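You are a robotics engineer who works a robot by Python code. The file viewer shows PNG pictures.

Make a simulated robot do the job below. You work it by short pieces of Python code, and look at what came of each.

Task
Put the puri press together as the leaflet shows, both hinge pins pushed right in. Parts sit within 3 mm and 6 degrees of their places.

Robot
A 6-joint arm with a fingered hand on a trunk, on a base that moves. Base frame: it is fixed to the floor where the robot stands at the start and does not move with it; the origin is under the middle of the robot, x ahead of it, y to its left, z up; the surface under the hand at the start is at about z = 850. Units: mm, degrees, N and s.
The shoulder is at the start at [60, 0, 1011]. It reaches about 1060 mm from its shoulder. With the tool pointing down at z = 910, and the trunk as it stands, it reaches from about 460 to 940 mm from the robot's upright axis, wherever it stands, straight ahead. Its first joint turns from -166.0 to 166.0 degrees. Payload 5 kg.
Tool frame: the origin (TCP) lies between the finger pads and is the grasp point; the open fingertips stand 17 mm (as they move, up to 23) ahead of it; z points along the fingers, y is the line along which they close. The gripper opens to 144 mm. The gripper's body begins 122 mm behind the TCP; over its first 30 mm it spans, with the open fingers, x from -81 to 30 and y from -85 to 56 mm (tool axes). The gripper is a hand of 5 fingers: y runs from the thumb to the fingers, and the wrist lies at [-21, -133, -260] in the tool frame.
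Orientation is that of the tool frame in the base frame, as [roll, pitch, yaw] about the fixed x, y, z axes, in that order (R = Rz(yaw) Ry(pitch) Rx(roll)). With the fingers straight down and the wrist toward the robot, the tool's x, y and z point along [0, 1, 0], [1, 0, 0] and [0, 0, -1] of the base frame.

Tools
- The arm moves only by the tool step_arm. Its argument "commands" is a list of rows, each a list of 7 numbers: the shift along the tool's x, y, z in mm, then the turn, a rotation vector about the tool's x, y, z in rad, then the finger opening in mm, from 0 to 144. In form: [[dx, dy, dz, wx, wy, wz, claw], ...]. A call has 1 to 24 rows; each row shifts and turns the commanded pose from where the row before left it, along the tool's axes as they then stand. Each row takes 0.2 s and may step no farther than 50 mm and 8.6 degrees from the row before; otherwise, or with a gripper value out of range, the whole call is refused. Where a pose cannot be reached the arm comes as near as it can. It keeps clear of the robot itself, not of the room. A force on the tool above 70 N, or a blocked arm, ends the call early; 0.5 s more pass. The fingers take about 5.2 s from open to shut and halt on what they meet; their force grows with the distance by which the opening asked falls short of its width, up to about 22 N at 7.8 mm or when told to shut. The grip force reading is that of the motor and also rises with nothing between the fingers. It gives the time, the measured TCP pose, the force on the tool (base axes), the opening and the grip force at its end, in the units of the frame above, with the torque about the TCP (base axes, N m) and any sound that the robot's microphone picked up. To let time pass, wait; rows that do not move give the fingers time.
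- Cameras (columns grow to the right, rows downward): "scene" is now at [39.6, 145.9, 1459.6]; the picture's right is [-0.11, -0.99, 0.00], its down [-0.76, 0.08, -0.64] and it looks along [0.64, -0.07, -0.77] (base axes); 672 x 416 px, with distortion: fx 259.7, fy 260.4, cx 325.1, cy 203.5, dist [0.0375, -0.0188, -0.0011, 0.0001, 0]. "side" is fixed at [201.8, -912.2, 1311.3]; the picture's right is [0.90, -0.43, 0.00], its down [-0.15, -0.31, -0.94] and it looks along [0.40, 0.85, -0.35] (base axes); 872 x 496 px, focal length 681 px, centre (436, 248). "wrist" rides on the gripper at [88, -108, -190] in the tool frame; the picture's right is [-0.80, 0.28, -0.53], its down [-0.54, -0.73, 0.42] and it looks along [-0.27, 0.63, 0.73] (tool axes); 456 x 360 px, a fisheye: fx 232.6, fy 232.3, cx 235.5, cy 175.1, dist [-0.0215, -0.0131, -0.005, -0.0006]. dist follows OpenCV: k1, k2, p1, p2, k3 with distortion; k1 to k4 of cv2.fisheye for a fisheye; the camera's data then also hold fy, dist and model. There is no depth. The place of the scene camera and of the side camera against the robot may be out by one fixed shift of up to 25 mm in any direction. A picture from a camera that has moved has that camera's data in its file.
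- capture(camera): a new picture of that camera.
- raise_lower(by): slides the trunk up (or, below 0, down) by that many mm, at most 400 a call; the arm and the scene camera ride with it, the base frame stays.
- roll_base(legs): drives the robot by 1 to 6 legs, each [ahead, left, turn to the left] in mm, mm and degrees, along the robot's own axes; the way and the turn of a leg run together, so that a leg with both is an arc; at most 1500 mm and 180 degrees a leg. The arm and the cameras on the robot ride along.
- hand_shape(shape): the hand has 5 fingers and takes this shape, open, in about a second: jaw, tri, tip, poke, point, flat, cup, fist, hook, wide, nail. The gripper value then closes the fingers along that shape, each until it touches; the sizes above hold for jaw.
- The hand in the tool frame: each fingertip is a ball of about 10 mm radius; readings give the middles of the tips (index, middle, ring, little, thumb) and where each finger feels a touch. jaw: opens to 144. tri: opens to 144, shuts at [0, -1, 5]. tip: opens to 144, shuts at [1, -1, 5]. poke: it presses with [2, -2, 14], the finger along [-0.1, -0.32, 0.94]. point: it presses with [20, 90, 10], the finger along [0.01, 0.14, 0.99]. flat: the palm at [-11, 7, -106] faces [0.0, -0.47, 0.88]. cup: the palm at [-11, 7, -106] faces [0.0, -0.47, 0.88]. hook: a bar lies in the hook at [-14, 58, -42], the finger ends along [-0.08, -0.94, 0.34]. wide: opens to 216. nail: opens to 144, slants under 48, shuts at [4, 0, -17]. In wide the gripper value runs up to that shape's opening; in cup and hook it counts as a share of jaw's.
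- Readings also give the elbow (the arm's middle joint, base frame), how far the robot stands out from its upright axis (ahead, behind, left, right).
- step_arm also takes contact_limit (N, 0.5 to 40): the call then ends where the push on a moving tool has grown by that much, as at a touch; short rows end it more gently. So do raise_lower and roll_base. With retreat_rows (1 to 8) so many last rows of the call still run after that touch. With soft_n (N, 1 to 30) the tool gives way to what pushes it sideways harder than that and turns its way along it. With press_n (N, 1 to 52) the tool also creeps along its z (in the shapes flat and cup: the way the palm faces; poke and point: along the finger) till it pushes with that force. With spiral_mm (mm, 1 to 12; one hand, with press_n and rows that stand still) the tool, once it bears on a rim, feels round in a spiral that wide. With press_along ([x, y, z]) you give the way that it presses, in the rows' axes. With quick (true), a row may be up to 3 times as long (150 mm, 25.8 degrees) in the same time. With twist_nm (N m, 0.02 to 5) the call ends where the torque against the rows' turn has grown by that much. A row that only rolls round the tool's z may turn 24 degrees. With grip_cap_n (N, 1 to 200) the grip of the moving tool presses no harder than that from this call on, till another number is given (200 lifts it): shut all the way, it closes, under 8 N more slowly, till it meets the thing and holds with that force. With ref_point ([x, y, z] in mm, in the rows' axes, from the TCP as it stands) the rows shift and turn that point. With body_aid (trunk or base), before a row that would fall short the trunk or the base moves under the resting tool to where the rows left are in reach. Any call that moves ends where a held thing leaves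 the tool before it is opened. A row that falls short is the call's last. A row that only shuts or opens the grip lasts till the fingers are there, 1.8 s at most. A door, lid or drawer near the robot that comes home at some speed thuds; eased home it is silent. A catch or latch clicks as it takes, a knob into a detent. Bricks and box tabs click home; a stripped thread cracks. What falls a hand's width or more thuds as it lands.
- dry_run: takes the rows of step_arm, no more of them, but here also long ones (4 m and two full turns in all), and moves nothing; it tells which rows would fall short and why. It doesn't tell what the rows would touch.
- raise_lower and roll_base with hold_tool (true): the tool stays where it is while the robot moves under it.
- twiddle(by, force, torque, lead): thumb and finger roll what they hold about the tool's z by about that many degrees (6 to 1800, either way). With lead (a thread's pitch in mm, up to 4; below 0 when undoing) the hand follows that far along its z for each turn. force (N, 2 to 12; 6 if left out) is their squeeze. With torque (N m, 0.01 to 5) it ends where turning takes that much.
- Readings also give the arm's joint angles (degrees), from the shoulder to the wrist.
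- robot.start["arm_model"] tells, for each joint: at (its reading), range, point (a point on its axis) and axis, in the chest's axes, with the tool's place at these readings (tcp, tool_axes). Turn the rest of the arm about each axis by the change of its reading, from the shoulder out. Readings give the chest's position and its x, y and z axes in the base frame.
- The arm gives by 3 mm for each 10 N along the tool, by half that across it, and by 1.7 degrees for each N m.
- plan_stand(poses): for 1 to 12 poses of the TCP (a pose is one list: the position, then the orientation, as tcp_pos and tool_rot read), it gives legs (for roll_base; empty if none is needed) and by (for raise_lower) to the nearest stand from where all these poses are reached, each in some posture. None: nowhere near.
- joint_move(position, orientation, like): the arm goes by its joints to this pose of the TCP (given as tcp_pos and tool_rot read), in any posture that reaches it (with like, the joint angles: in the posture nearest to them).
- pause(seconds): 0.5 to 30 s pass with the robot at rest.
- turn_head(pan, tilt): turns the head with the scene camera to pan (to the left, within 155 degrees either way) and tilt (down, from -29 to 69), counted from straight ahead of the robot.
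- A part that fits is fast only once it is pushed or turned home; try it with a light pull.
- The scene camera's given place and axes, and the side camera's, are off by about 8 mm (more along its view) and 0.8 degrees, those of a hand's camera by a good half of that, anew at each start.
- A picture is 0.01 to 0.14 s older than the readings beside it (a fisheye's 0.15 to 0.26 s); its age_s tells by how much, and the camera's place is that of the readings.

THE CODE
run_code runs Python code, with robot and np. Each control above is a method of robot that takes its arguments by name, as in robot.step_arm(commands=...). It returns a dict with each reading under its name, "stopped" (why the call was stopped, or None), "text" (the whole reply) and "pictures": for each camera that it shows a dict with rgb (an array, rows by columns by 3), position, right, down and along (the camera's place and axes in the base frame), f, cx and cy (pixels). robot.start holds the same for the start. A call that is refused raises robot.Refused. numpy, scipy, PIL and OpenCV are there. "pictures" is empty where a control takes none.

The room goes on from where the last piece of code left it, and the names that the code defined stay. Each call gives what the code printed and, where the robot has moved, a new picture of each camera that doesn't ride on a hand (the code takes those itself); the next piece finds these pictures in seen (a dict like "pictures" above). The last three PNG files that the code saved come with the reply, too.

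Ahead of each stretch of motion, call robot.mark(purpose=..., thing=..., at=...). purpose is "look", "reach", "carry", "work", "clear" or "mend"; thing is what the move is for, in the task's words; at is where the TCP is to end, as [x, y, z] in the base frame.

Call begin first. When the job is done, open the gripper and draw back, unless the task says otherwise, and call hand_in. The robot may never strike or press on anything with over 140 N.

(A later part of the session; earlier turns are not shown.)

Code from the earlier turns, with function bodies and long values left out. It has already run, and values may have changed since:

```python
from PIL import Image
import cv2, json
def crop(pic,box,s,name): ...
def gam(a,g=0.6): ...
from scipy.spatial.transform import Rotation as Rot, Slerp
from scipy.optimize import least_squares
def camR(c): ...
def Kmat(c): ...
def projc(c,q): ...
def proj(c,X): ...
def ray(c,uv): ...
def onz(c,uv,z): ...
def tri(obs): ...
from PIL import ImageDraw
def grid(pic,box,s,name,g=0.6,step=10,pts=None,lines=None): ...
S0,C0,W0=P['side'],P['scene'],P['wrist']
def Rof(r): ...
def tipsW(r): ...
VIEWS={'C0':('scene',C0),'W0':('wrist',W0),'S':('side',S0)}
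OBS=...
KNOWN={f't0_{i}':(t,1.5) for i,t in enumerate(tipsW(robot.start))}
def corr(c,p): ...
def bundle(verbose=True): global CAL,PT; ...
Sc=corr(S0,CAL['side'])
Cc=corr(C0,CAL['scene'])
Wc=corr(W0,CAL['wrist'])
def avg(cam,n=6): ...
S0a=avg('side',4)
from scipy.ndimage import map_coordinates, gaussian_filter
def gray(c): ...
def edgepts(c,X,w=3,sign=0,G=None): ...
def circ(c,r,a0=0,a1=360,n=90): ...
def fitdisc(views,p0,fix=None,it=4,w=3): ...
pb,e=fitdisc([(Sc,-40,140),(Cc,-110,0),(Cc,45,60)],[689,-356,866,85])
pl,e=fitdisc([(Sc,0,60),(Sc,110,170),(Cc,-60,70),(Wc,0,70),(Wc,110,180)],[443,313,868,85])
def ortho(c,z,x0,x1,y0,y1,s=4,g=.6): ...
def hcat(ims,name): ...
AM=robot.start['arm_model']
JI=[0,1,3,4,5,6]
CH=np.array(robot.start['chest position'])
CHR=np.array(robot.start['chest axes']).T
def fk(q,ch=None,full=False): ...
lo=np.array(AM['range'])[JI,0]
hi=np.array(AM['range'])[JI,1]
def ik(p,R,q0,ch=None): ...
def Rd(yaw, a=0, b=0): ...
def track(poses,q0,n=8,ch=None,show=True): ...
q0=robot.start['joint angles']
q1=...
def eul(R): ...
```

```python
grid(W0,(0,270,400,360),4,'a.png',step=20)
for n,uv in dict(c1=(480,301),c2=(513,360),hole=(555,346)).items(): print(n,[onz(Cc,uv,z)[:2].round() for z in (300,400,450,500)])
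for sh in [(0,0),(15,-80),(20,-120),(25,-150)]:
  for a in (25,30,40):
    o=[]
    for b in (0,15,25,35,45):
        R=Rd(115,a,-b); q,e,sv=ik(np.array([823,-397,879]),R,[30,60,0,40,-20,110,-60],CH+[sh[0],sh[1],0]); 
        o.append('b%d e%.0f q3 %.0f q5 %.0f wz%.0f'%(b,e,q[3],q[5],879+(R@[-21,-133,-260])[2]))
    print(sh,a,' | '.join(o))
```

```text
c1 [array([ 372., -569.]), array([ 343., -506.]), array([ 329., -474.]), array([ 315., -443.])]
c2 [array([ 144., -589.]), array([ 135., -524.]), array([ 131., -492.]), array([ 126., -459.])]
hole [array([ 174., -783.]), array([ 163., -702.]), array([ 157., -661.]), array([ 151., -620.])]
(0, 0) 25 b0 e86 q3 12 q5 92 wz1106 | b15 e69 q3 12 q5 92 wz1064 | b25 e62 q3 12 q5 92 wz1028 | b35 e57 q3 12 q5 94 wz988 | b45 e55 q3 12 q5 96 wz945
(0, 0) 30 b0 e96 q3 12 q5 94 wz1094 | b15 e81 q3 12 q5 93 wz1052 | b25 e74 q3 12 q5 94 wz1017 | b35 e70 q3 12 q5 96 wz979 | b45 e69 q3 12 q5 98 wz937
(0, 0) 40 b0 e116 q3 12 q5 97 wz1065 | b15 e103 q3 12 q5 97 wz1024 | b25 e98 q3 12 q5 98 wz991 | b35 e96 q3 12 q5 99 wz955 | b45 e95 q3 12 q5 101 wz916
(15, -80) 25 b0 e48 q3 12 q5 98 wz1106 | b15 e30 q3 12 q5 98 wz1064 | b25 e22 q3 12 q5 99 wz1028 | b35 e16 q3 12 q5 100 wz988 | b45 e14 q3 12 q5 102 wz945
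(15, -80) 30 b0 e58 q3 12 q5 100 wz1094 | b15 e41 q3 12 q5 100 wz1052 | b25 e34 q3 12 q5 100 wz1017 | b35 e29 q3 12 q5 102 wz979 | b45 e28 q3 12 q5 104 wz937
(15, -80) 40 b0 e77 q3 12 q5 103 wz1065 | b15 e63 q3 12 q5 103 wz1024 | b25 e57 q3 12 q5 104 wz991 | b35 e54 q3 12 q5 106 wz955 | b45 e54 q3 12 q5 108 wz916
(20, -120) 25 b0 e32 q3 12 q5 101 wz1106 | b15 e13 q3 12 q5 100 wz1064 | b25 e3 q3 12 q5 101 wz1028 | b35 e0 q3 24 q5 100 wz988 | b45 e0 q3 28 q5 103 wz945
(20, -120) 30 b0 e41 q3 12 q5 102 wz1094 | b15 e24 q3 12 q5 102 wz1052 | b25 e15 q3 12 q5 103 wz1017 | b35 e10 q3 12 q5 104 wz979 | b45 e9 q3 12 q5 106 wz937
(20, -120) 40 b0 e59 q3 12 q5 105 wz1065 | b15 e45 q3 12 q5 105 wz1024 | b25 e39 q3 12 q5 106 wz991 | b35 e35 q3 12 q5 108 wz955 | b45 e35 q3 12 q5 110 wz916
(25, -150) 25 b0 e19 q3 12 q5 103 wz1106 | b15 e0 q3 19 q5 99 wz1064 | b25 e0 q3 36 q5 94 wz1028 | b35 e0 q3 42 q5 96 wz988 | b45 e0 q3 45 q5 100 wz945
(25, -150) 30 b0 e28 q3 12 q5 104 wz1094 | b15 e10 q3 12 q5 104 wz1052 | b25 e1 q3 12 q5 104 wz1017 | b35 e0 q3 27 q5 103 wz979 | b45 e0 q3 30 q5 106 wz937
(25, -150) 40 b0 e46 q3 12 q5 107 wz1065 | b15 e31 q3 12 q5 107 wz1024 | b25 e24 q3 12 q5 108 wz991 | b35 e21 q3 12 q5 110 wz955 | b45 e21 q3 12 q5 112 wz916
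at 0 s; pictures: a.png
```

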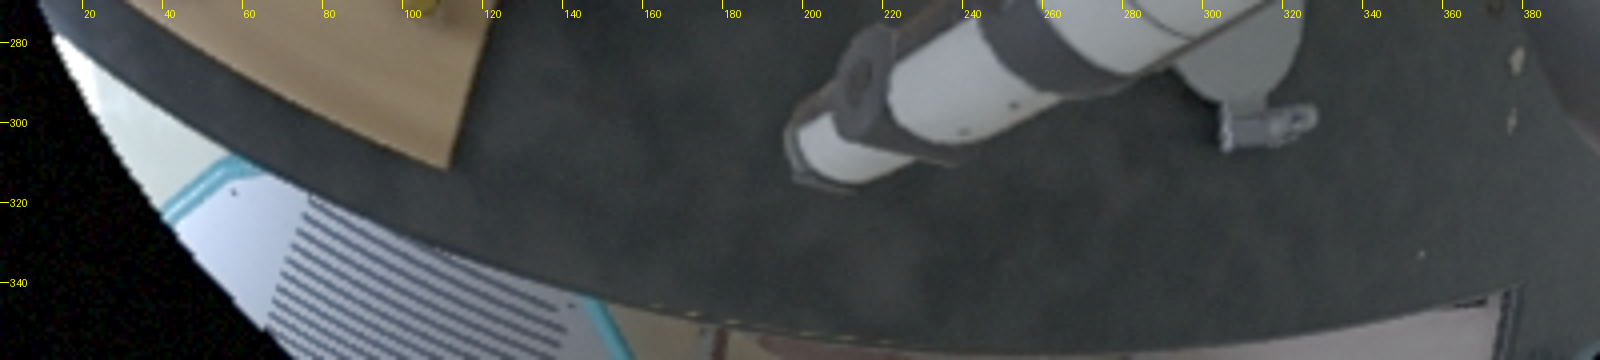

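```python
W0a=avg('wrist',6); C0a=avg('scene',6)
grid(W0a,(135,335,330,360),8,'a.png',step=10,g=.45)
# leg edge: plane from the scene camera, ray from the wrist camera
n=np.cross(ray(Cc,(431,323)),ray(Cc,(478,299)))
for uv in [(178.5,355),(178,359)]:
    d=ray(Wc,uv); t=n@(Cc['position']-Wc['position'])/(n@d); print('leg',Wc['position']+t*d, onz(Wc,uv,0))
print('handle L',tri([(Cc,(362.5,277.5)),(Sc,(264,408))]))
print('handle R',tri([(Cc,(400.5,267.5)),(Sc,(296,452))]))
print('handle foot L',tri([(Cc,(360,268)),(Sc,(282,404.5))]))
print('handle foot R',tri([(Cc,(396.5,260)),(Sc,(313.5,443.5))]))
print('drawer gap',tri([(Cc,(280.3,303.3)),(Sc,(236,399))]))
for z in (300,400,450,500): print(z,proj(Wc,[onz(Cc,uv,z) for uv in [(480,301),(540,279)]]).round(1).tolist())
for uv in [(146,343),(155,359),(57,308),(40,323)]: print('blue',[onz(Wc,uv,z)[:2].round() for z in (100,200,300)])
```

```text
noise 1.8458605375551078
noise 1.09101690878449
leg [ 276.34 -267.31  394.79] [ 210.46 -433.64    0.  ]
leg [ 266.23 -250.2   445.63] [ 182.51 -440.12    0.  ]
handle L (array([344.62,  16.75, 734.45]), [array([-0.07, -0.35]), array([-0.59,  0.39])])
handle R (array([ 363.86, -104.54,  732.4 ]), [array([0.12, 0.47]), array([ 0.88, -0.62])])
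handle foot L (array([373.69,  18.27, 732.82]), [array([0.05, 0.24]), array([ 0.4 , -0.28])])
handle foot R (array([389.45, -98.74, 733.88]), [array([0.04, 0.19]), array([ 0.34, -0.25])])
drawer gap (array([337.04, 272.8 , 604.83]), [array([-0.03, -0.29]), array([-0.43,  0.26])])
300 [[233.2, 349.2], [282.5, 347.1]]
400 [[231.7, 355.7], [281.9, 352.7]]
450 [[230.9, 359.4], [281.5, 356.0]]
500 [[229.9, 363.5], [281.1, 359.6]]
blue [array([ 228., -203.]), array([ 245., -176.]), array([ 262., -149.])]
blue [array([ 154., -279.]), array([ 176., -246.]), array([ 199., -213.])]
blue [array([151., 278.]), array([174., 266.]), array([197., 253.])]
blue [array([ -7., 337.]), array([ 29., 320.]), array([ 65., 303.])]
at 0 s; pictures: a.png
```

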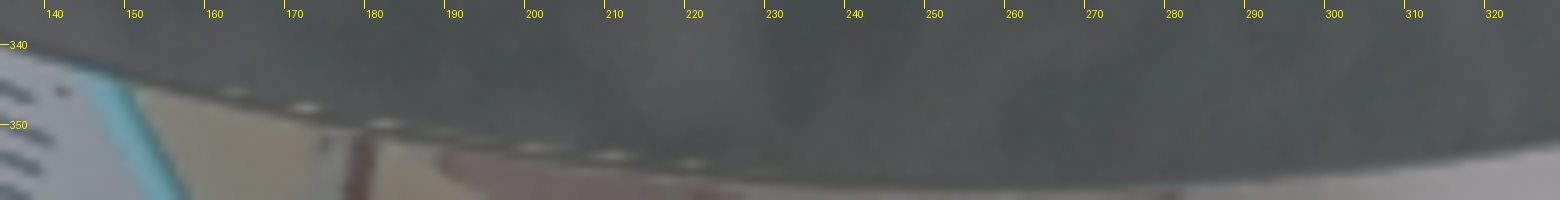

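```python
from scipy.interpolate import BSpline
LAST=robot.start; CMD=[np.array(LAST['tcp_pos'],float),Rof(LAST)]; GRIP=144; LOG=[]
def show(r):
    print({k:r[k] for k in r if k not in('text','pictures','elbow','stands out','chest axes','head pan, tilt','trunk travel left (down, up)','arm_model')})
def sync():
    CMD[0]=np.array(LAST['tcp_pos'],float); CMD[1]=Rof(LAST)
def rows_of(poses,grips):
    p,R=CMD; rows=[]
    for (p2,R2),g in zip(poses,grips):
        rows.append([*map(float,R.T@(p2-p)),*map(float,Rot.from_matrix(R.T@R2).as_rotvec()),float(g)]); p,R=p2,R2
    return rows
def path(ctrl,n,ease=True):
    # smooth B-spline from the commanded pose by the control poses to the last one
    ps=np.array([CMD[0]]+[np.array(c[0],float) for c in ctrl]); R0=CMD[1]
    rv=np.array([np.zeros(3)]+[Rot.from_matrix(c[1]@R0.T).as_rotvec() for c in ctrl])
    m=len(ps); k=min(2,m-1); kn=np.r_[[0]*k,np.linspace(0,1,m-k+1),[1]*k]
    sp=BSpline(kn,np.c_[ps,rv],k); tt=np.linspace(0,1,600); Y=sp(tt)
    s=np.r_[0,np.cumsum(np.linalg.norm(np.diff(Y,axis=0)*[1,1,1,300,300,300],axis=1))]+tt*1e-6
    w=np.ones(n)
    if ease: 
        i=np.arange(n)+.5; w=np.minimum(1,np.minimum(i,n-i)/max(1,n*.25))
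    Y=sp(np.interp(np.cumsum(w)/w.sum()*s[-1],s,tt))
    return [(y[:3],Rot.from_rotvec(y[3:]).as_matrix()@R0) for y in Y]
def run(poses,grip=None,quiet=False,**kw):
    global LAST,GRIP
    g=GRIP if grip is None else grip
    gs=list(g) if np.ndim(g) else [g]*len(poses)
    r=robot.step_arm(commands=rows_of(poses,gs),**kw); LAST=r; GRIP=gs[-1]; LOG.append(r)
    CMD[0],CMD[1]=np.array(poses[-1][0],float),poses[-1][1]
    print('dev',np.array(r['tcp_pos'])-CMD[0],np.degrees(Rot.from_matrix(Rof(r)@CMD[1].T).as_rotvec()))
    if r['stopped'] or any(k in kw for k in('press_n','soft_n')): sync()
    if not quiet: print(r['text'])
    return r
def snap(name,cam='wrist',n=3):
    ps=[robot.capture(camera=cam) for i in range(n+1)]
    d=dict(ps[-1]['pictures'][cam]); d['rgb']=np.mean([p['pictures'][cam]['rgb'].astype(float) for p in ps[1:]],0); d['r']=LAST
    PICS[name]=d; return d
PICS={}
robot.mark(purpose='reach',thing='lid (upper plate) of the puri press',at=[443,320,889])
r=run(path([([470,270,1060],Rd(88.5)),([443,320,1000],Rd(88.3)),([443,320,935],Rd(88.3))],18),grip=44)
W1=snap('W1'); S1=snap('S1','side'); C1=snap('C1','scene')
grid(W1,(0,0,456,360),3,'a.png',step=20,pts=proj(corr(W1,CAL['wrist']),np.r_[tipsW(r),list(PT.values())]))
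grid(S1,(200,160,400,300),7,'b.png',pts=proj(Sc,tipsW(r)))
```

```text
dev [-1.3 -0.6  1.1] [0.  0.1 0.4]
time: 4.6
tcp_pos: [441.7, 319.4, 936.1]
tool_rot: [-179.9, 0.0, 88.7]
ft_force: [0.2, 0.5, 0.5]
moment: [0.0, -0.04, 0.0]
grip_width: 42.2
grip_force: 0.1
shape: jaw
fingertips: [[8.9, 32.5, 5.6], [-15.6, 32.9, 5.0], [-38.8, 32.4, 0.4], [-60.0, 36.3, -16.9], [0.3, -33.6, 5.4]]
joint angles: [-50.5, -4.2, 0.0, 123.8, -56.3, 51.5, 65.6]
elbow: [68.7, 8.4, 1368.9]
joints allow a turn about the tool's z of: [180.0, -30.0]
trunk travel left (down, up): [-420.0, 170.0]
robot x, y, heading: [0.1, 2.4, 0.4]
stands out: [527.0, 319.0, 428.0, 319.0]
chest position: [-0.5, 1.8, 1011.0]
chest axes: [[1.0, 0.0, -0.0003], [0.0, 1.0, -0.0011], [0.0003, 0.0011, 1.0]]
head pan, tilt: [-6.1, 50.2]
at 5 s; pictures: scene, side, a.png, b.png
```

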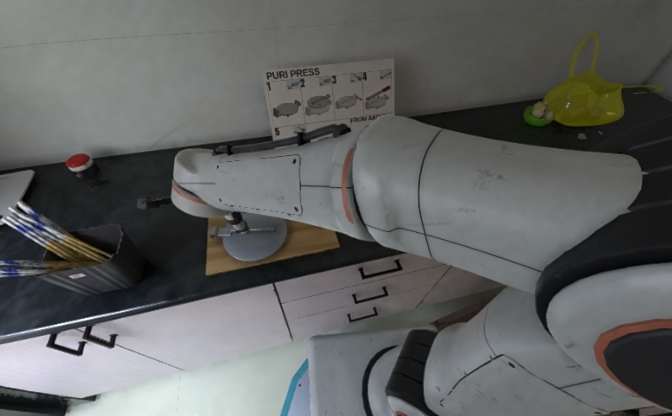

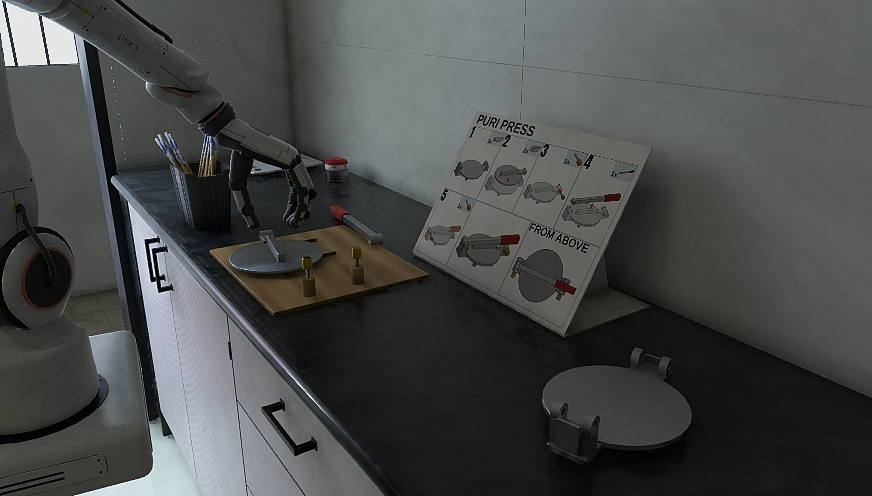

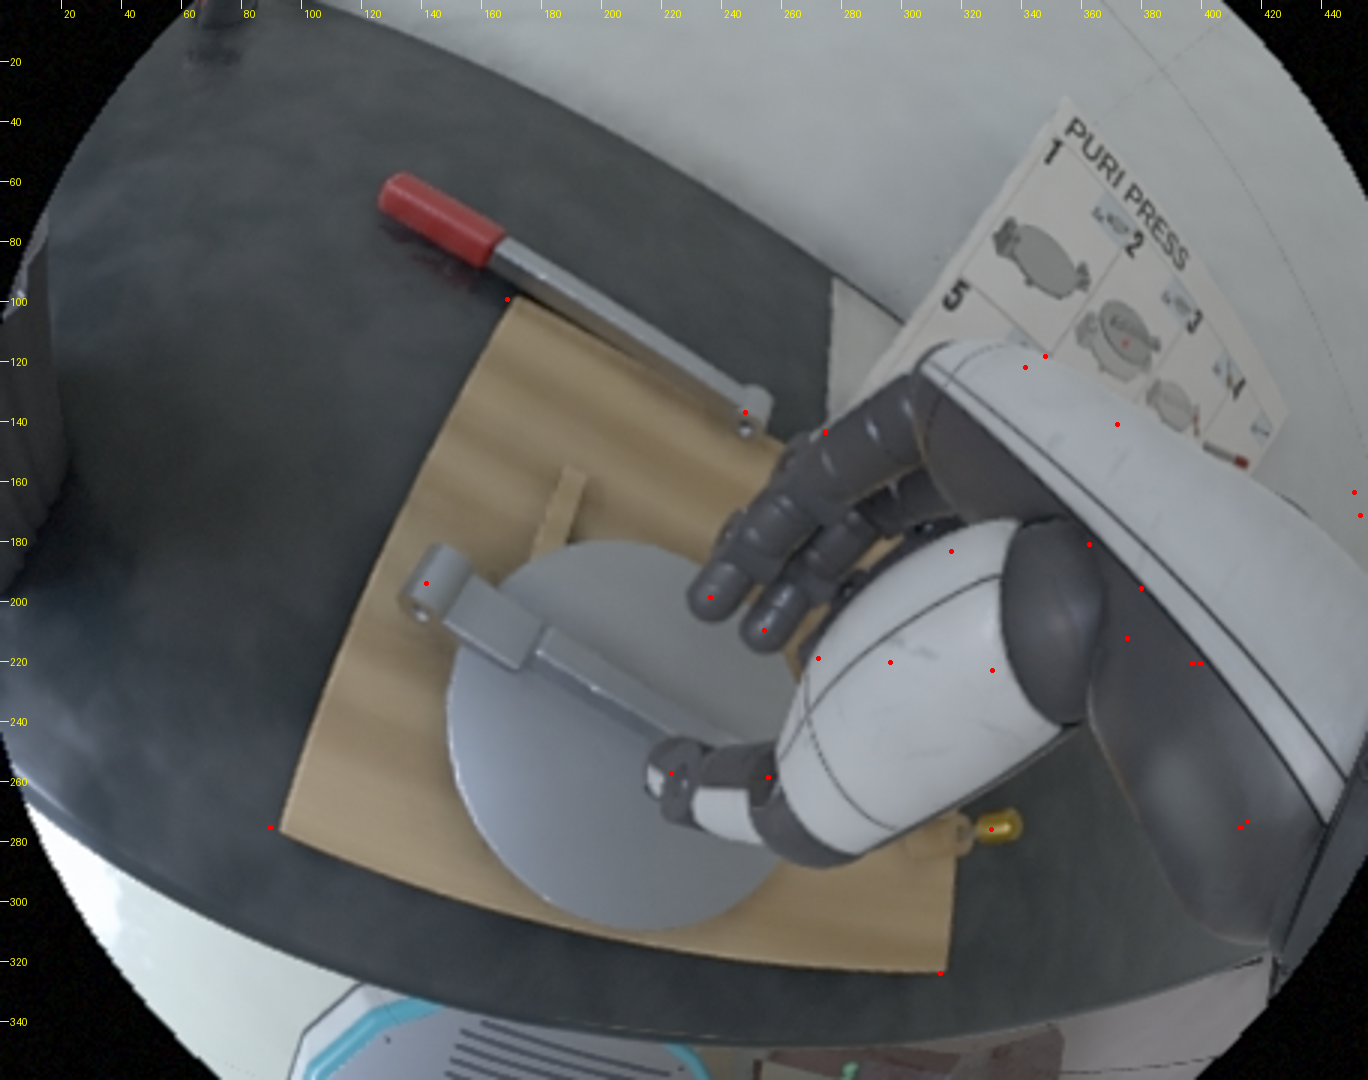

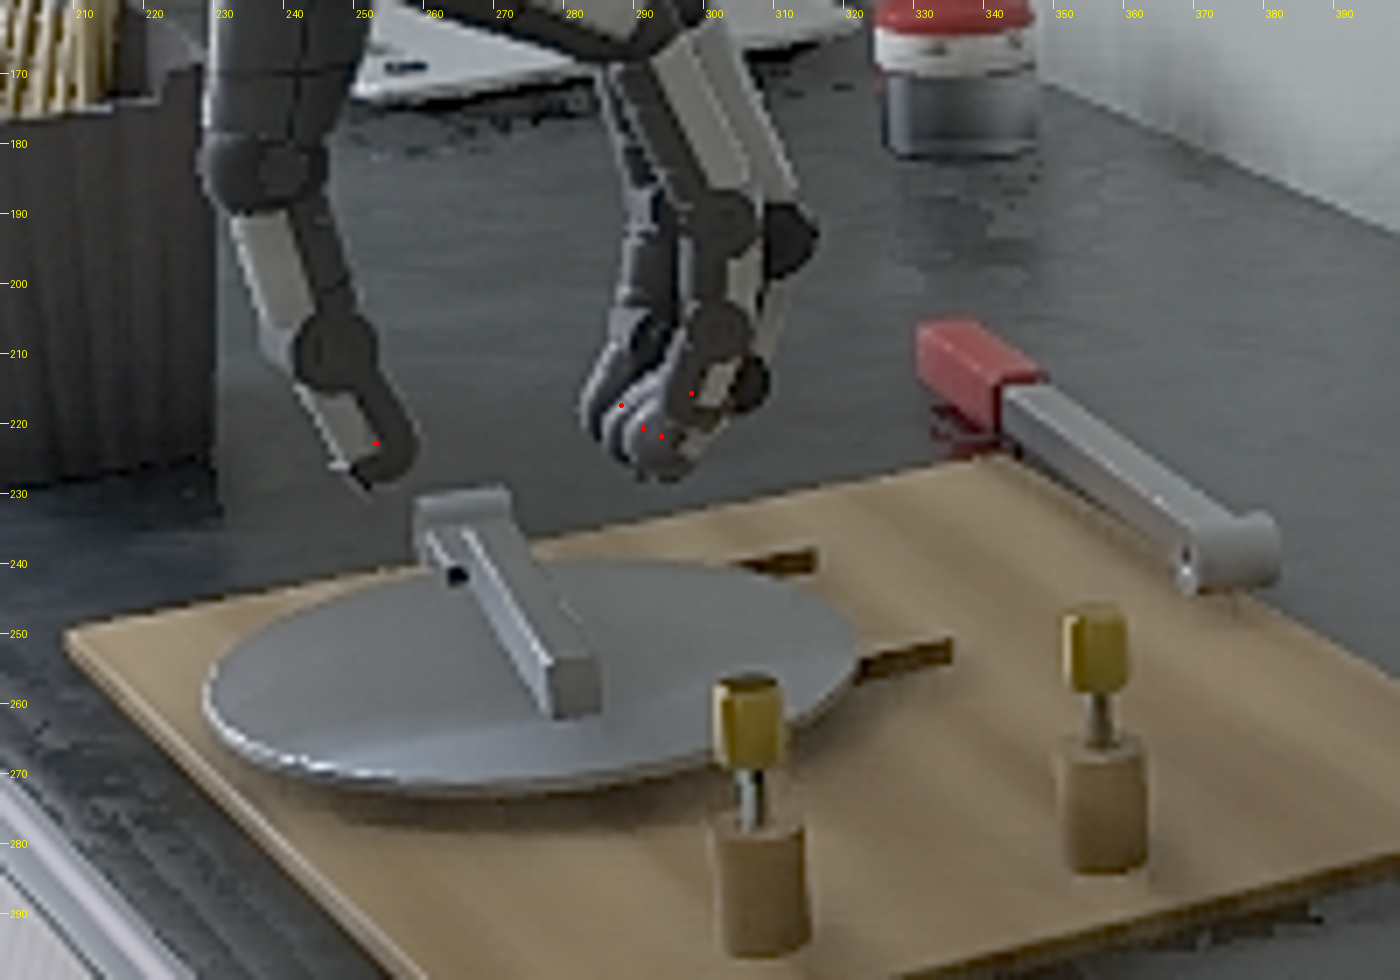

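```python
VIEWS['W1']=('wrist',W1)
OBS['W1']=dict(FL=(171.5,98.5),NL=(92.2,276.5),NR=(314.8,323.2),pn=(332.2,274.8),vk=(249.5,136.2),lk=(144.5,194.2),t1_0=(236.5,198.5),t1_1=(254.5,209.2))
OBS['S'].update(t1_4=(253.1,222.6),t1_2=(294.2,222))
for i,t in enumerate(tipsW(W1['r'])): KNOWN[f't1_{i}']=(t,1.0)
OBS['S']['lk']=(265.5,234.2)
bundle()
Sc=corr(S0a,CAL['side']); Cc=corr(C0a,CAL['scene']); Wc=corr(W0a,CAL['wrist']); W1c=corr(W1,CAL['wrist'])
print('stool hole',tri([(W1c,(283,357)),(Cc,(555,346))]))
print('stool far corner',tri([(W1c,(353,342)),(Cc,(552,285))]))
hcat([ortho(c,888,340,540,200,440,3.3) for c in (W1c,Wc)],'a.png')
grid(W1,(200,325,380,360),8,'b.png')
grid(W1,(120,165,240,260),10,'c.png')
```

```text
cost 24.85719573255399
scene [-21.07  -3.63  -1.13  -0.61   0.35  -0.75]
side [-16.98  -9.46  21.83   0.23   0.29  -0.14]
wrist [-3.7  -0.82  4.72  0.14 -0.51 -0.33]
BL [692.8  251.16 854.11] {'C0': [-0.1, -0.9], 'W0': [0.1, -0.2], 'S': [-0.4, 0.8]}
BR [ 750.98 -164.38  854.07] {'C0': [0.2, -0.2], 'W0': [-0.1, 0.0], 'S': [-0.1, -0.1]}
FL [621.86 462.26 858.1 ] {'C0': [0.1, 0.3], 'W0': [-0.3, 0.1], 'S': [1.0, -0.3], 'W1': [-0.3, 0.3]}
FR [670.51 126.86 858.05] {'C0': [-0.2, 0.3], 'W0': [-0.1, 0.2], 'S': [0.2, -0.1]}
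NL [337.81 421.25 857.93] {'C0': [0.2, -0.2], 'S': [-0.4, -0.2], 'W1': [0.1, -0.1]}
NR [385.87  85.21 857.98] {'C0': [0.2, 0.2], 'W0': [0.2, -0.3], 'S': [-0.2, -0.1], 'W1': [0.0, -0.0]}
fl [754.29 -15.88 895.59] {'C0': [-0.1, -0.1], 'W0': [-0.2, 0.2], 'S': [0.1, -0.1]}
fr [ 769.43 -120.55  896.19] {'C0': [-0.0, 0.2], 'W0': [-0.2, 0.3], 'S': [0.2, -0.2]}
i5 [766.05 161.23 959.99] {'C0': [-0.2, 0.0], 'W0': [0.0, 0.2], 'S': [0.1, -0.1]}
lk [448.24 412.48 876.5 ] {'C0': [0.3, 0.2], 'S': [0.3, -0.3], 'W1': [-0.2, 0.1]}
ll [ 771.54 -292.62  881.29] {'C0': [-0.1, 0.6], 'S': [0.1, -0.1]}
lr [ 786.96 -327.47  881.27] {'C0': [0.1, 0.2], 'S': [0.0, -0.2]}
pf [543.46 144.04 913.63] {'C0': [0.1, 0.3], 'W0': [-0.0, 0.0], 'S': [0.1, -0.3]}
pn [455.06 131.65 913.67] {'C0': [0.1, 0.4], 'W0': [0.1, -0.3], 'S': [0.3, -0.2], 'W1': [-0.2, 0.3]}
rib [441.76 255.25 889.74] {'C0': [-0.0, -0.1], 'W0': [0.3, -0.2], 'S': [-0.3, 0.0]}
t0_0 [ 618.43   48.01 1137.22] {'C0': [-0.2, -0.0], 'W0': [0.1, -0.1], 'S': [-0.1, 0.2]}
t0_1 [ 619.64   22.88 1136.1 ] {'W0': [-0.1, -0.1], 'S': [-0.0, 0.1]}
t0_2 [ 620.09   -0.07 1141.54] {'W0': [0.1, -0.2], 'S': [0.0, 0.0]}
t0_3 [ 617.92  -21.91 1167.22] {'C0': [-0.0, -0.2]}
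t0_4 [ 455.01   39.31 1137.91] {'C0': [-0.3, -0.4], 'W0': [0.2, 0.1], 'S': [0.1, 0.2]}
t1_0 [474.16 327.44 930.34] {'W1': [0.0, -0.1]}
t1_1 [474.15 303.12 930.95] {'W1': [0.0, -0.0]}
t1_2 [474.04 279.8  935.99] {'S': [-0.3, 0.2]}
t1_4 [408.88 320.55 931.47] {'S': [-0.3, 0.4]}
tl [ 584.84 -380.93  904.74] {'C0': [-0.3, -0.2], 'S': [-0.0, 0.2]}
tr [ 600.66 -414.61  904.68] {'C0': [0.1, 0.3], 'W0': [0.5, -0.2], 'S': [-0.1, -0.1]}
vk [642.66 315.42 869.08] {'C0': [-0.1, 0.0], 'W0': [-0.3, -0.2], 'S': [0.4, -0.1], 'W1': [0.0, 0.4]}
x1 [776.79 152.56 973.74] {'C0': [0.3, -0.4], 'W0': [0.0, -0.3], 'S': [-0.2, 0.3]}
x2 [791.14  53.7  975.81] {'C0': [0.0, -0.7], 'W0': [0.0, -0.1], 'S': [-0.2, 0.3]}
stool hole (array([  238.22, -1509.93,  -681.44]), [array([ 6.5 , -2.87]), array([-5.36,  8.71])])
stool far corner (array([ 377.67, -808.39,  438.56]), [array([-1.06,  1.16]), array([ 0.07, -2.16])])
at 5 s; pictures: a.png, b.png, c.png
```

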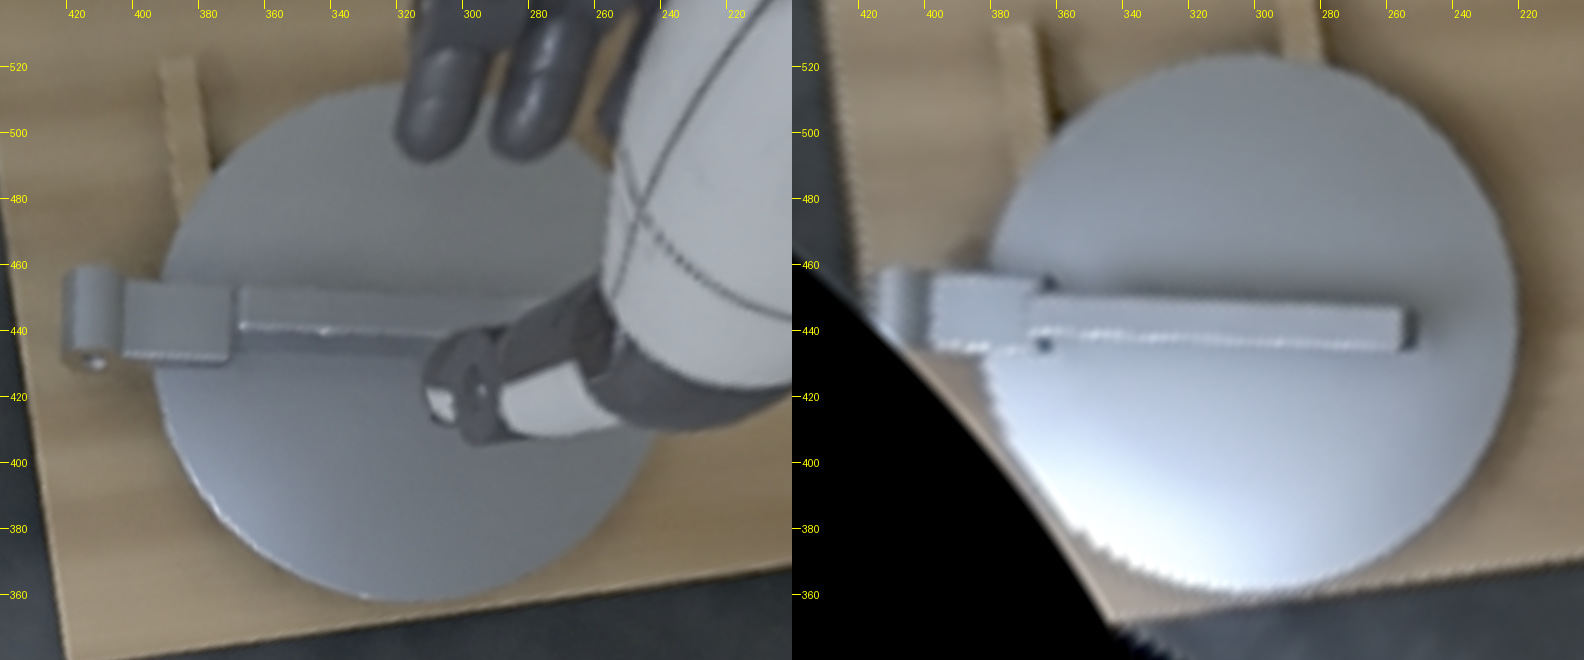

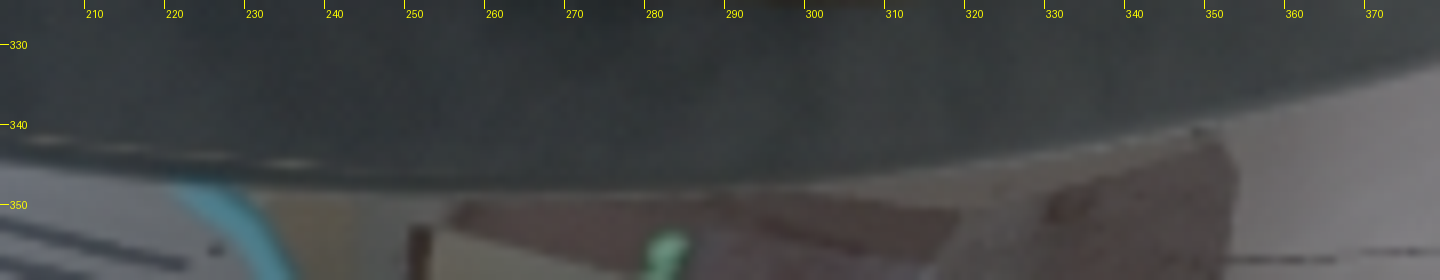

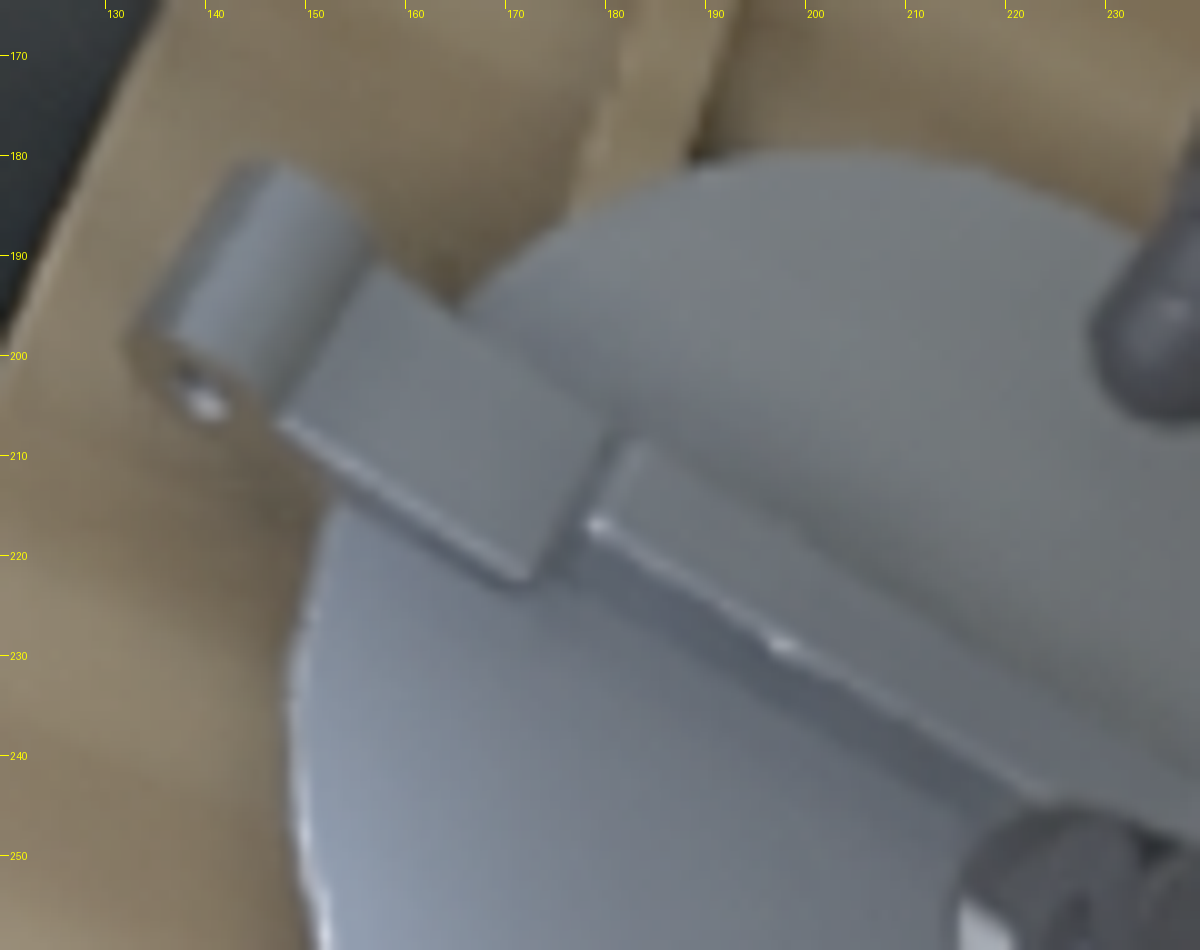

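```python
def seg(a,b,n=12): return np.linspace(np.array(a,float),np.array(b,float),n)
def vcirc(u,v,z,r,a0=0,a1=360,n=24):
    a=np.radians(np.linspace(a0,a1,n)); return np.c_[u+r*np.cos(a),v+0*a,z+r*np.sin(a)]
def T(pose,X): return np.atleast_2d(X)@Rot.from_euler('xyz',pose[3:6],degrees=True).as_matrix().T+pose[:3]
def Ti(pose,X): return (np.atleast_2d(X)-pose[:3])@Rot.from_euler('xyz',pose[3:6],degrees=True).as_matrix()
def vsil(cl,u,z,r,v0,v1,side,n=10):
    d=np.array([cl[0]-u,cl[2]-z]); a=np.arctan2(d[1],d[0])+side*np.arccos(r/np.linalg.norm(d))
    return seg([u+r*np.cos(a),v0,z+r*np.sin(a)],[u+r*np.cos(a),v1,z+r*np.sin(a)],n)
def fitmodel(fn,par,free,views,ws=(2.5,2,1.5,1.2),pri={},thr=0.06,pts=None):
    # fn(par,viewname,cam)-> list of world curves
    par=dict(par); p0=dict(par); Gs={v:gray(c) for v,c in views.items()}
    for w in ws:
        E={v:[edgepts(c,X,w=w,G=Gs[v]) for X in fn(par,v,c)] for v,c in views.items()}
        def res(x):
            q=dict(par); q.update(zip(free,x)); r=[]
            for v,c in views.items():
                for X,(e,n,g) in zip(fn(q,v,c),E[v]): r.append((((proj(c,X)-e)*n).sum(1))[g>thr])
            r.append([(q[k]-p0[k])/s for k,s in pri.items()])
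            if pts: r.append(pts(q))
            return np.concatenate(r)
        s=least_squares(res,[par[k] for k in free],loss='soft_l1',f_scale=.3); par.update(zip(free,s.x))
    print({k:round(float(par[k]),2) for k in free},'med res %.2f n %d'%(np.median(np.abs(s.fun)),len(s.fun)))
    return par
PK=['x','y','z','rx','ry','rz']
def po(q): return np.array([q[k] for k in PK],float)
def lidfn(q,v,c):
    P_=po(q); cl=Ti(P_,c['position'])[0]; L=[]
    rim=lambda a,b,z=0:circ([0,0,z],q['R'],a,b,int(abs(b-a)/4)+2)
    if v=='W1': L=[rim(-80,-15),rim(20,125,-q['t']),seg([50,-q['rw'],q['rh']],[0,-q['rw'],q['rh']]),seg([68,-q['nw'],q['nh']],[94,-q['nw'],q['nh']]),vsil(cl,q['ku'],q['kz'],q['kr'],-10,10,-1),vcirc(q['ku'],-q['kw'],q['kz'],q['kr'],20,130,12)]
    if v=='W0': L=[rim(-240,-15),seg([50,-q['rw'],q['rh']],[-50,-q['rw'],q['rh']]),seg([-q['rl'],-4,q['rh']],[-q['rl'],4,q['rh']],4)]
    if v=='S': L=[rim(-80,-15),rim(15,75),vsil(cl,q['ku'],q['kz'],q['kr'],-10,10,-1),seg([-q['rl'],-4,q['rh']],[-q['rl'],4,q['rh']],6),seg([-q['rl'],-q['rw'],7],[-q['rl'],-q['rw'],q['rh']-2],6),seg([-q['rl'],q['rw'],7],[-q['rl'],q['rw'],q['rh']-2],6),vcirc(q['ku'],-q['kw'],q['kz'],q['kr'],100,170,6),vcirc(q['ku'],q['kw'],q['kz'],q['kr'],0,50,6)]
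    if v=='C0': L=[rim(-170,-15)]
    return [T(P_,X) for X in L]
LID=dict(x=444,y=309,z=868,rx=0,ry=0,rz=88,R=84.5,t=3,rw=6,rh=22,rl=54,nw=11,nh=14,ku=103,kz=9,kr=9,kw=12)
VW={'W1':W1c,'W0':Wc,'S':Sc,'C0':Cc}
LID=fitmodel(lidfn,LID,['x','y','z','rz','R','t','rw','rh','rl','ku','kz','kw','nh'],VW,pri=dict(t=1,kw=1,rw=1))
def ov(fn,q,v,c,box,s): return grid(c,box,s,None,lines=[proj(c,X) for X in fn(q,v,c)])
ov(lidfn,LID,'W1',W1c,(120,165,280,320),7).save('a.png'); ov(lidfn,LID,'S',Sc,(220,220,340,285),10).save('b.png')
print('rib foot', [ (z,proj(Sc,T(po(LID),[-LID['rl'],0,z]))[0]) for z in (2,4,6,8)])
```

```text
{'x': 443.63, 'y': 308.31, 'z': 870.19, 'rz': 87.33, 'R': 84.21, 't': 2.08, 'rw': 6.06, 'rh': 19.18, 'rl': 53.73, 'ku': 100.84, 'kz': 6.86, 'kw': 12.42, 'nh': 9.22} med res 0.20 n 268
rib foot [(2, array([281.67, 262.63])), (4, array([281.59, 261.58])), (6, array([281.5 , 260.53])), (8, array([281.42, 259.48]))]
at 5 s; pictures: a.png, b.png
```

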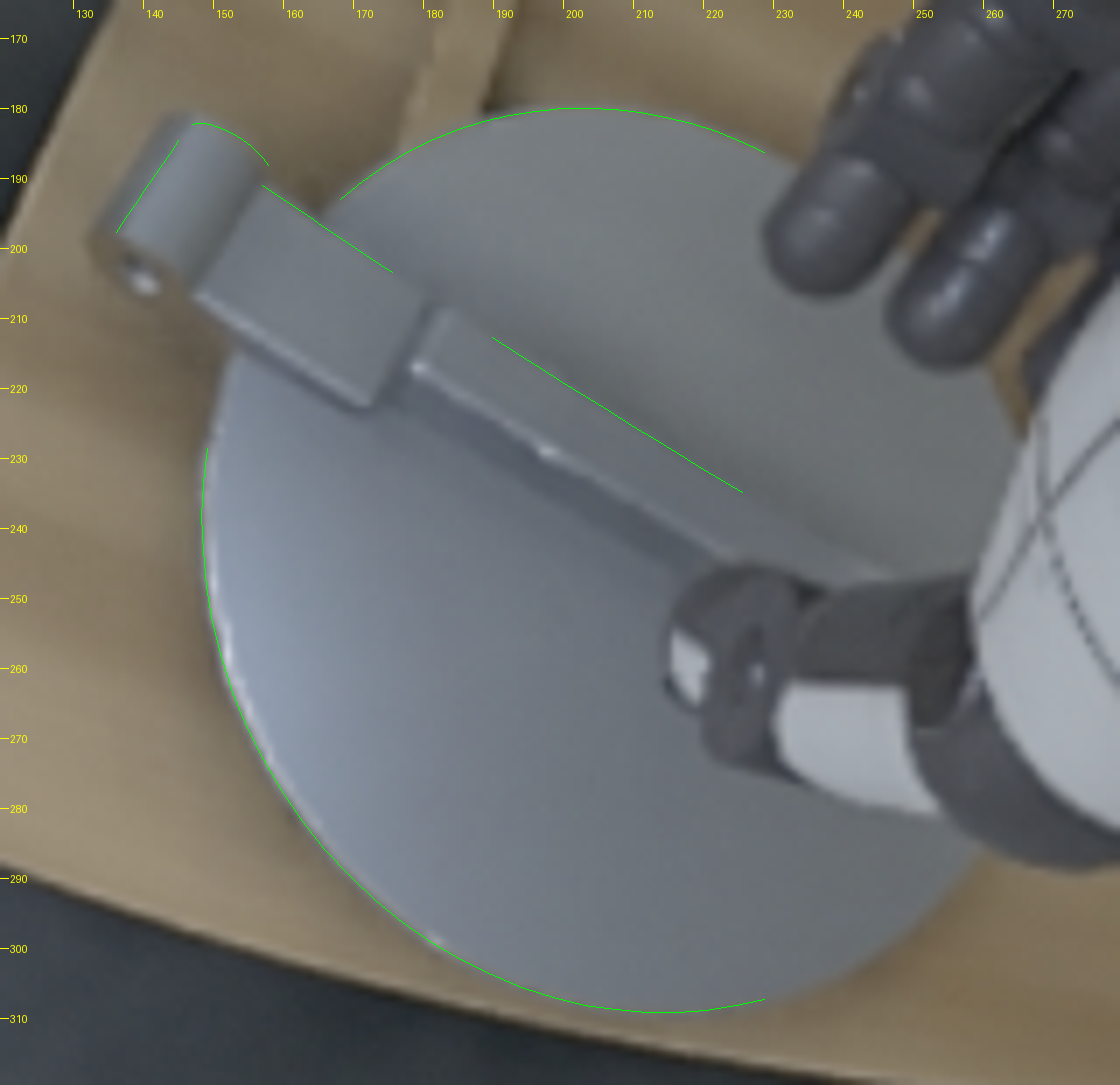

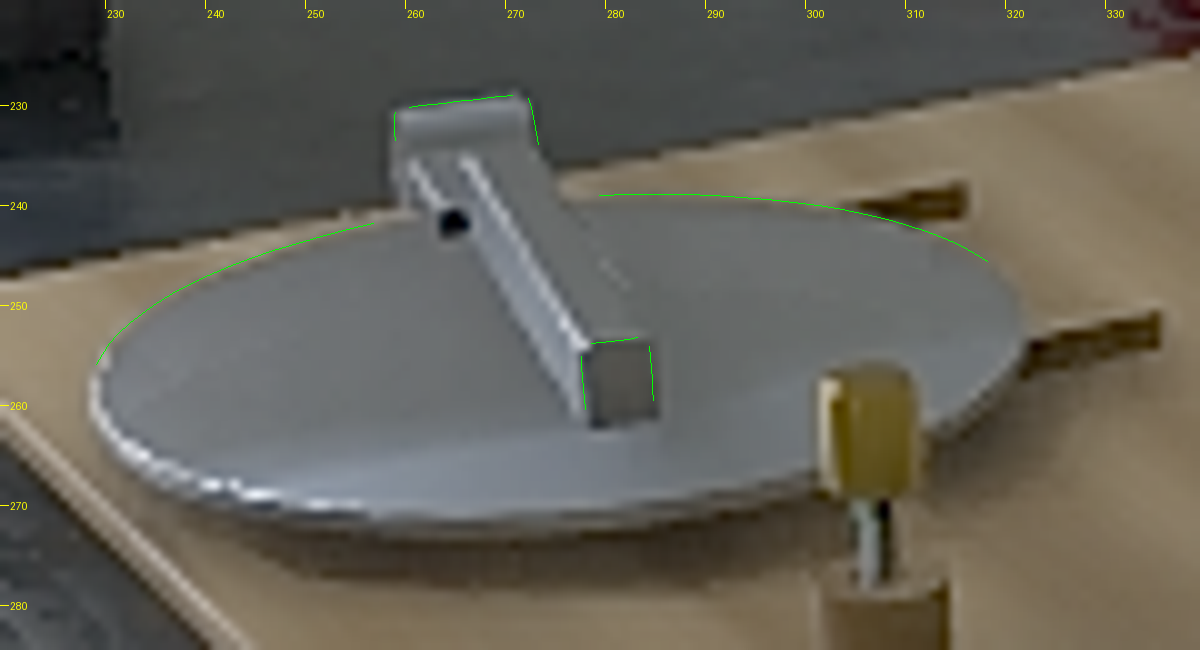

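```python
LID['ku']=102.5
g=T(po(LID),[9,0,0])[0]; print(g)
off=CMD[0]-np.array(LAST['tcp_pos'])
robot.mark(purpose='reach',thing='lid (upper plate) of the puri press',at=[g[0],g[1],891])
r=run(path([([g[0]+1,g[1]+.5,898],Rd(87.1))],5),grip=28,quiet=True)
r=run(path([([g[0]+1,g[1]+.5,887],Rd(87.1))],7,ease=False),contact_limit=2.5)
```

```text
[444.05 317.3  870.19]
dev [-1.45 -2.1   0.  ] [-0.28  0.31 -0.  ]
dev [-0.85 -0.6   3.4 ] [-0.28  0.31 -0.  ]
time: 8.2
tcp_pos: [444.2, 317.2, 890.4]
tool_rot: [-179.7, 0.3, 87.1]
ft_force: [-0.3, -0.4, 0.4]
moment: [0.02, 0.0, 0.01]
grip_width: 28.3
grip_force: 0.1
shape: jaw
fingertips: [[9.0, 23.5, 6.2], [-15.3, 23.9, 4.5], [-39.1, 25.1, 0.4], [-60.9, 28.4, -16.8], [0.5, -25.5, 4.3]]
touch: [[13.6, 24.9, 18.2], -, -, -, -]
joint angles: [-50.3, 0.0, 0.0, 126.4, -60.2, 47.0, 74.8]
elbow: [84.2, 29.3, 1369.2]
joints allow a turn about the tool's z of: [180.0, -30.0]
trunk travel left (down, up): [-420.0, 170.0]
robot x, y, heading: [0.1, 2.4, 0.4]
stands out: [523.0, 319.0, 429.0, 319.0]
chest position: [-0.5, 1.9, 1011.0]
chest axes: [[1.0, 0.0, -0.0003], [0.0, 1.0, -0.0012], [0.0003, 0.0012, 1.0]]
head pan, tilt: [-6.1, 50.2]
stopped in row 7: the force on the tool changed by as much as was asked; the commanded pose now lies on the row's line, as far along as the tool got
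at 8 s; pictures: scene, side
```

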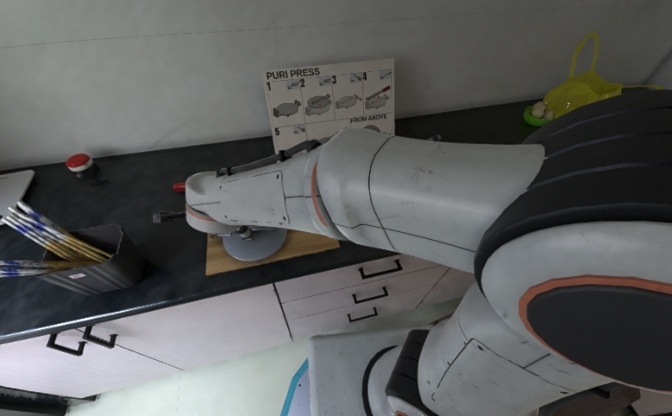

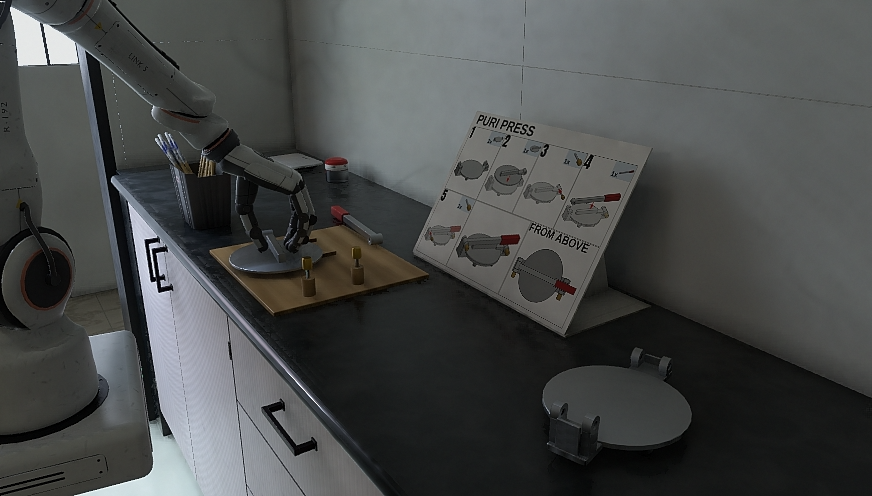

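```python
p=CMD[0]+[0,0,.6]; R=CMD[1]
r=run([(p,R),(p,R),(p,R)],grip=0)
W2=snap('W2')
grid(W2,(80,120,330,330),5,'a.png')
```

```text
dev [-0.4  0.   0.7] [-0.1  -0.09  0.1 ]
time: 9.9
tcp_pos: [443.8, 317.2, 891.7]
tool_rot: [-179.8, 0.4, 87.2]
ft_force: [0.0, 0.9, 0.0]
mean force: [0.17, 0.11, -0.58]
moment: [0.0, -0.03, 0.08]
grip_width: 9.5
grip_force: 21.6
shape: jaw
fingertips: [[8.2, 14.2, 6.4], [-15.4, 13.1, 4.6], [-39.7, 12.7, 0.2], [-59.4, 12.4, -16.8], [0.5, -16.3, 4.5]]
touch: [[8.4, 6.3, 6.2], [-16.0, 5.1, 4.4], [-39.4, 4.3, 1.9], -, [0.2, -7.9, 2.9]]
joint angles: [-50.4, -0.1, 0.0, 126.5, -60.3, 47.0, 74.9]
elbow: [85.7, 31.7, 1364.8]
joints allow a turn about the tool's z of: [180.0, -30.0]
trunk travel left (down, up): [-420.0, 170.0]
robot x, y, heading: [0.1, 2.4, 0.4]
stands out: [515.0, 319.0, 429.0, 319.0]
chest position: [-0.4, 1.9, 1011.0]
chest axes: [[1.0, 0.0, -0.0004], [-0.0001, 1.0, -0.0012], [0.0004, 0.0012, 1.0]]
head pan, tilt: [-6.1, 50.2]
at 10 s; pictures: scene, side, a.png
```

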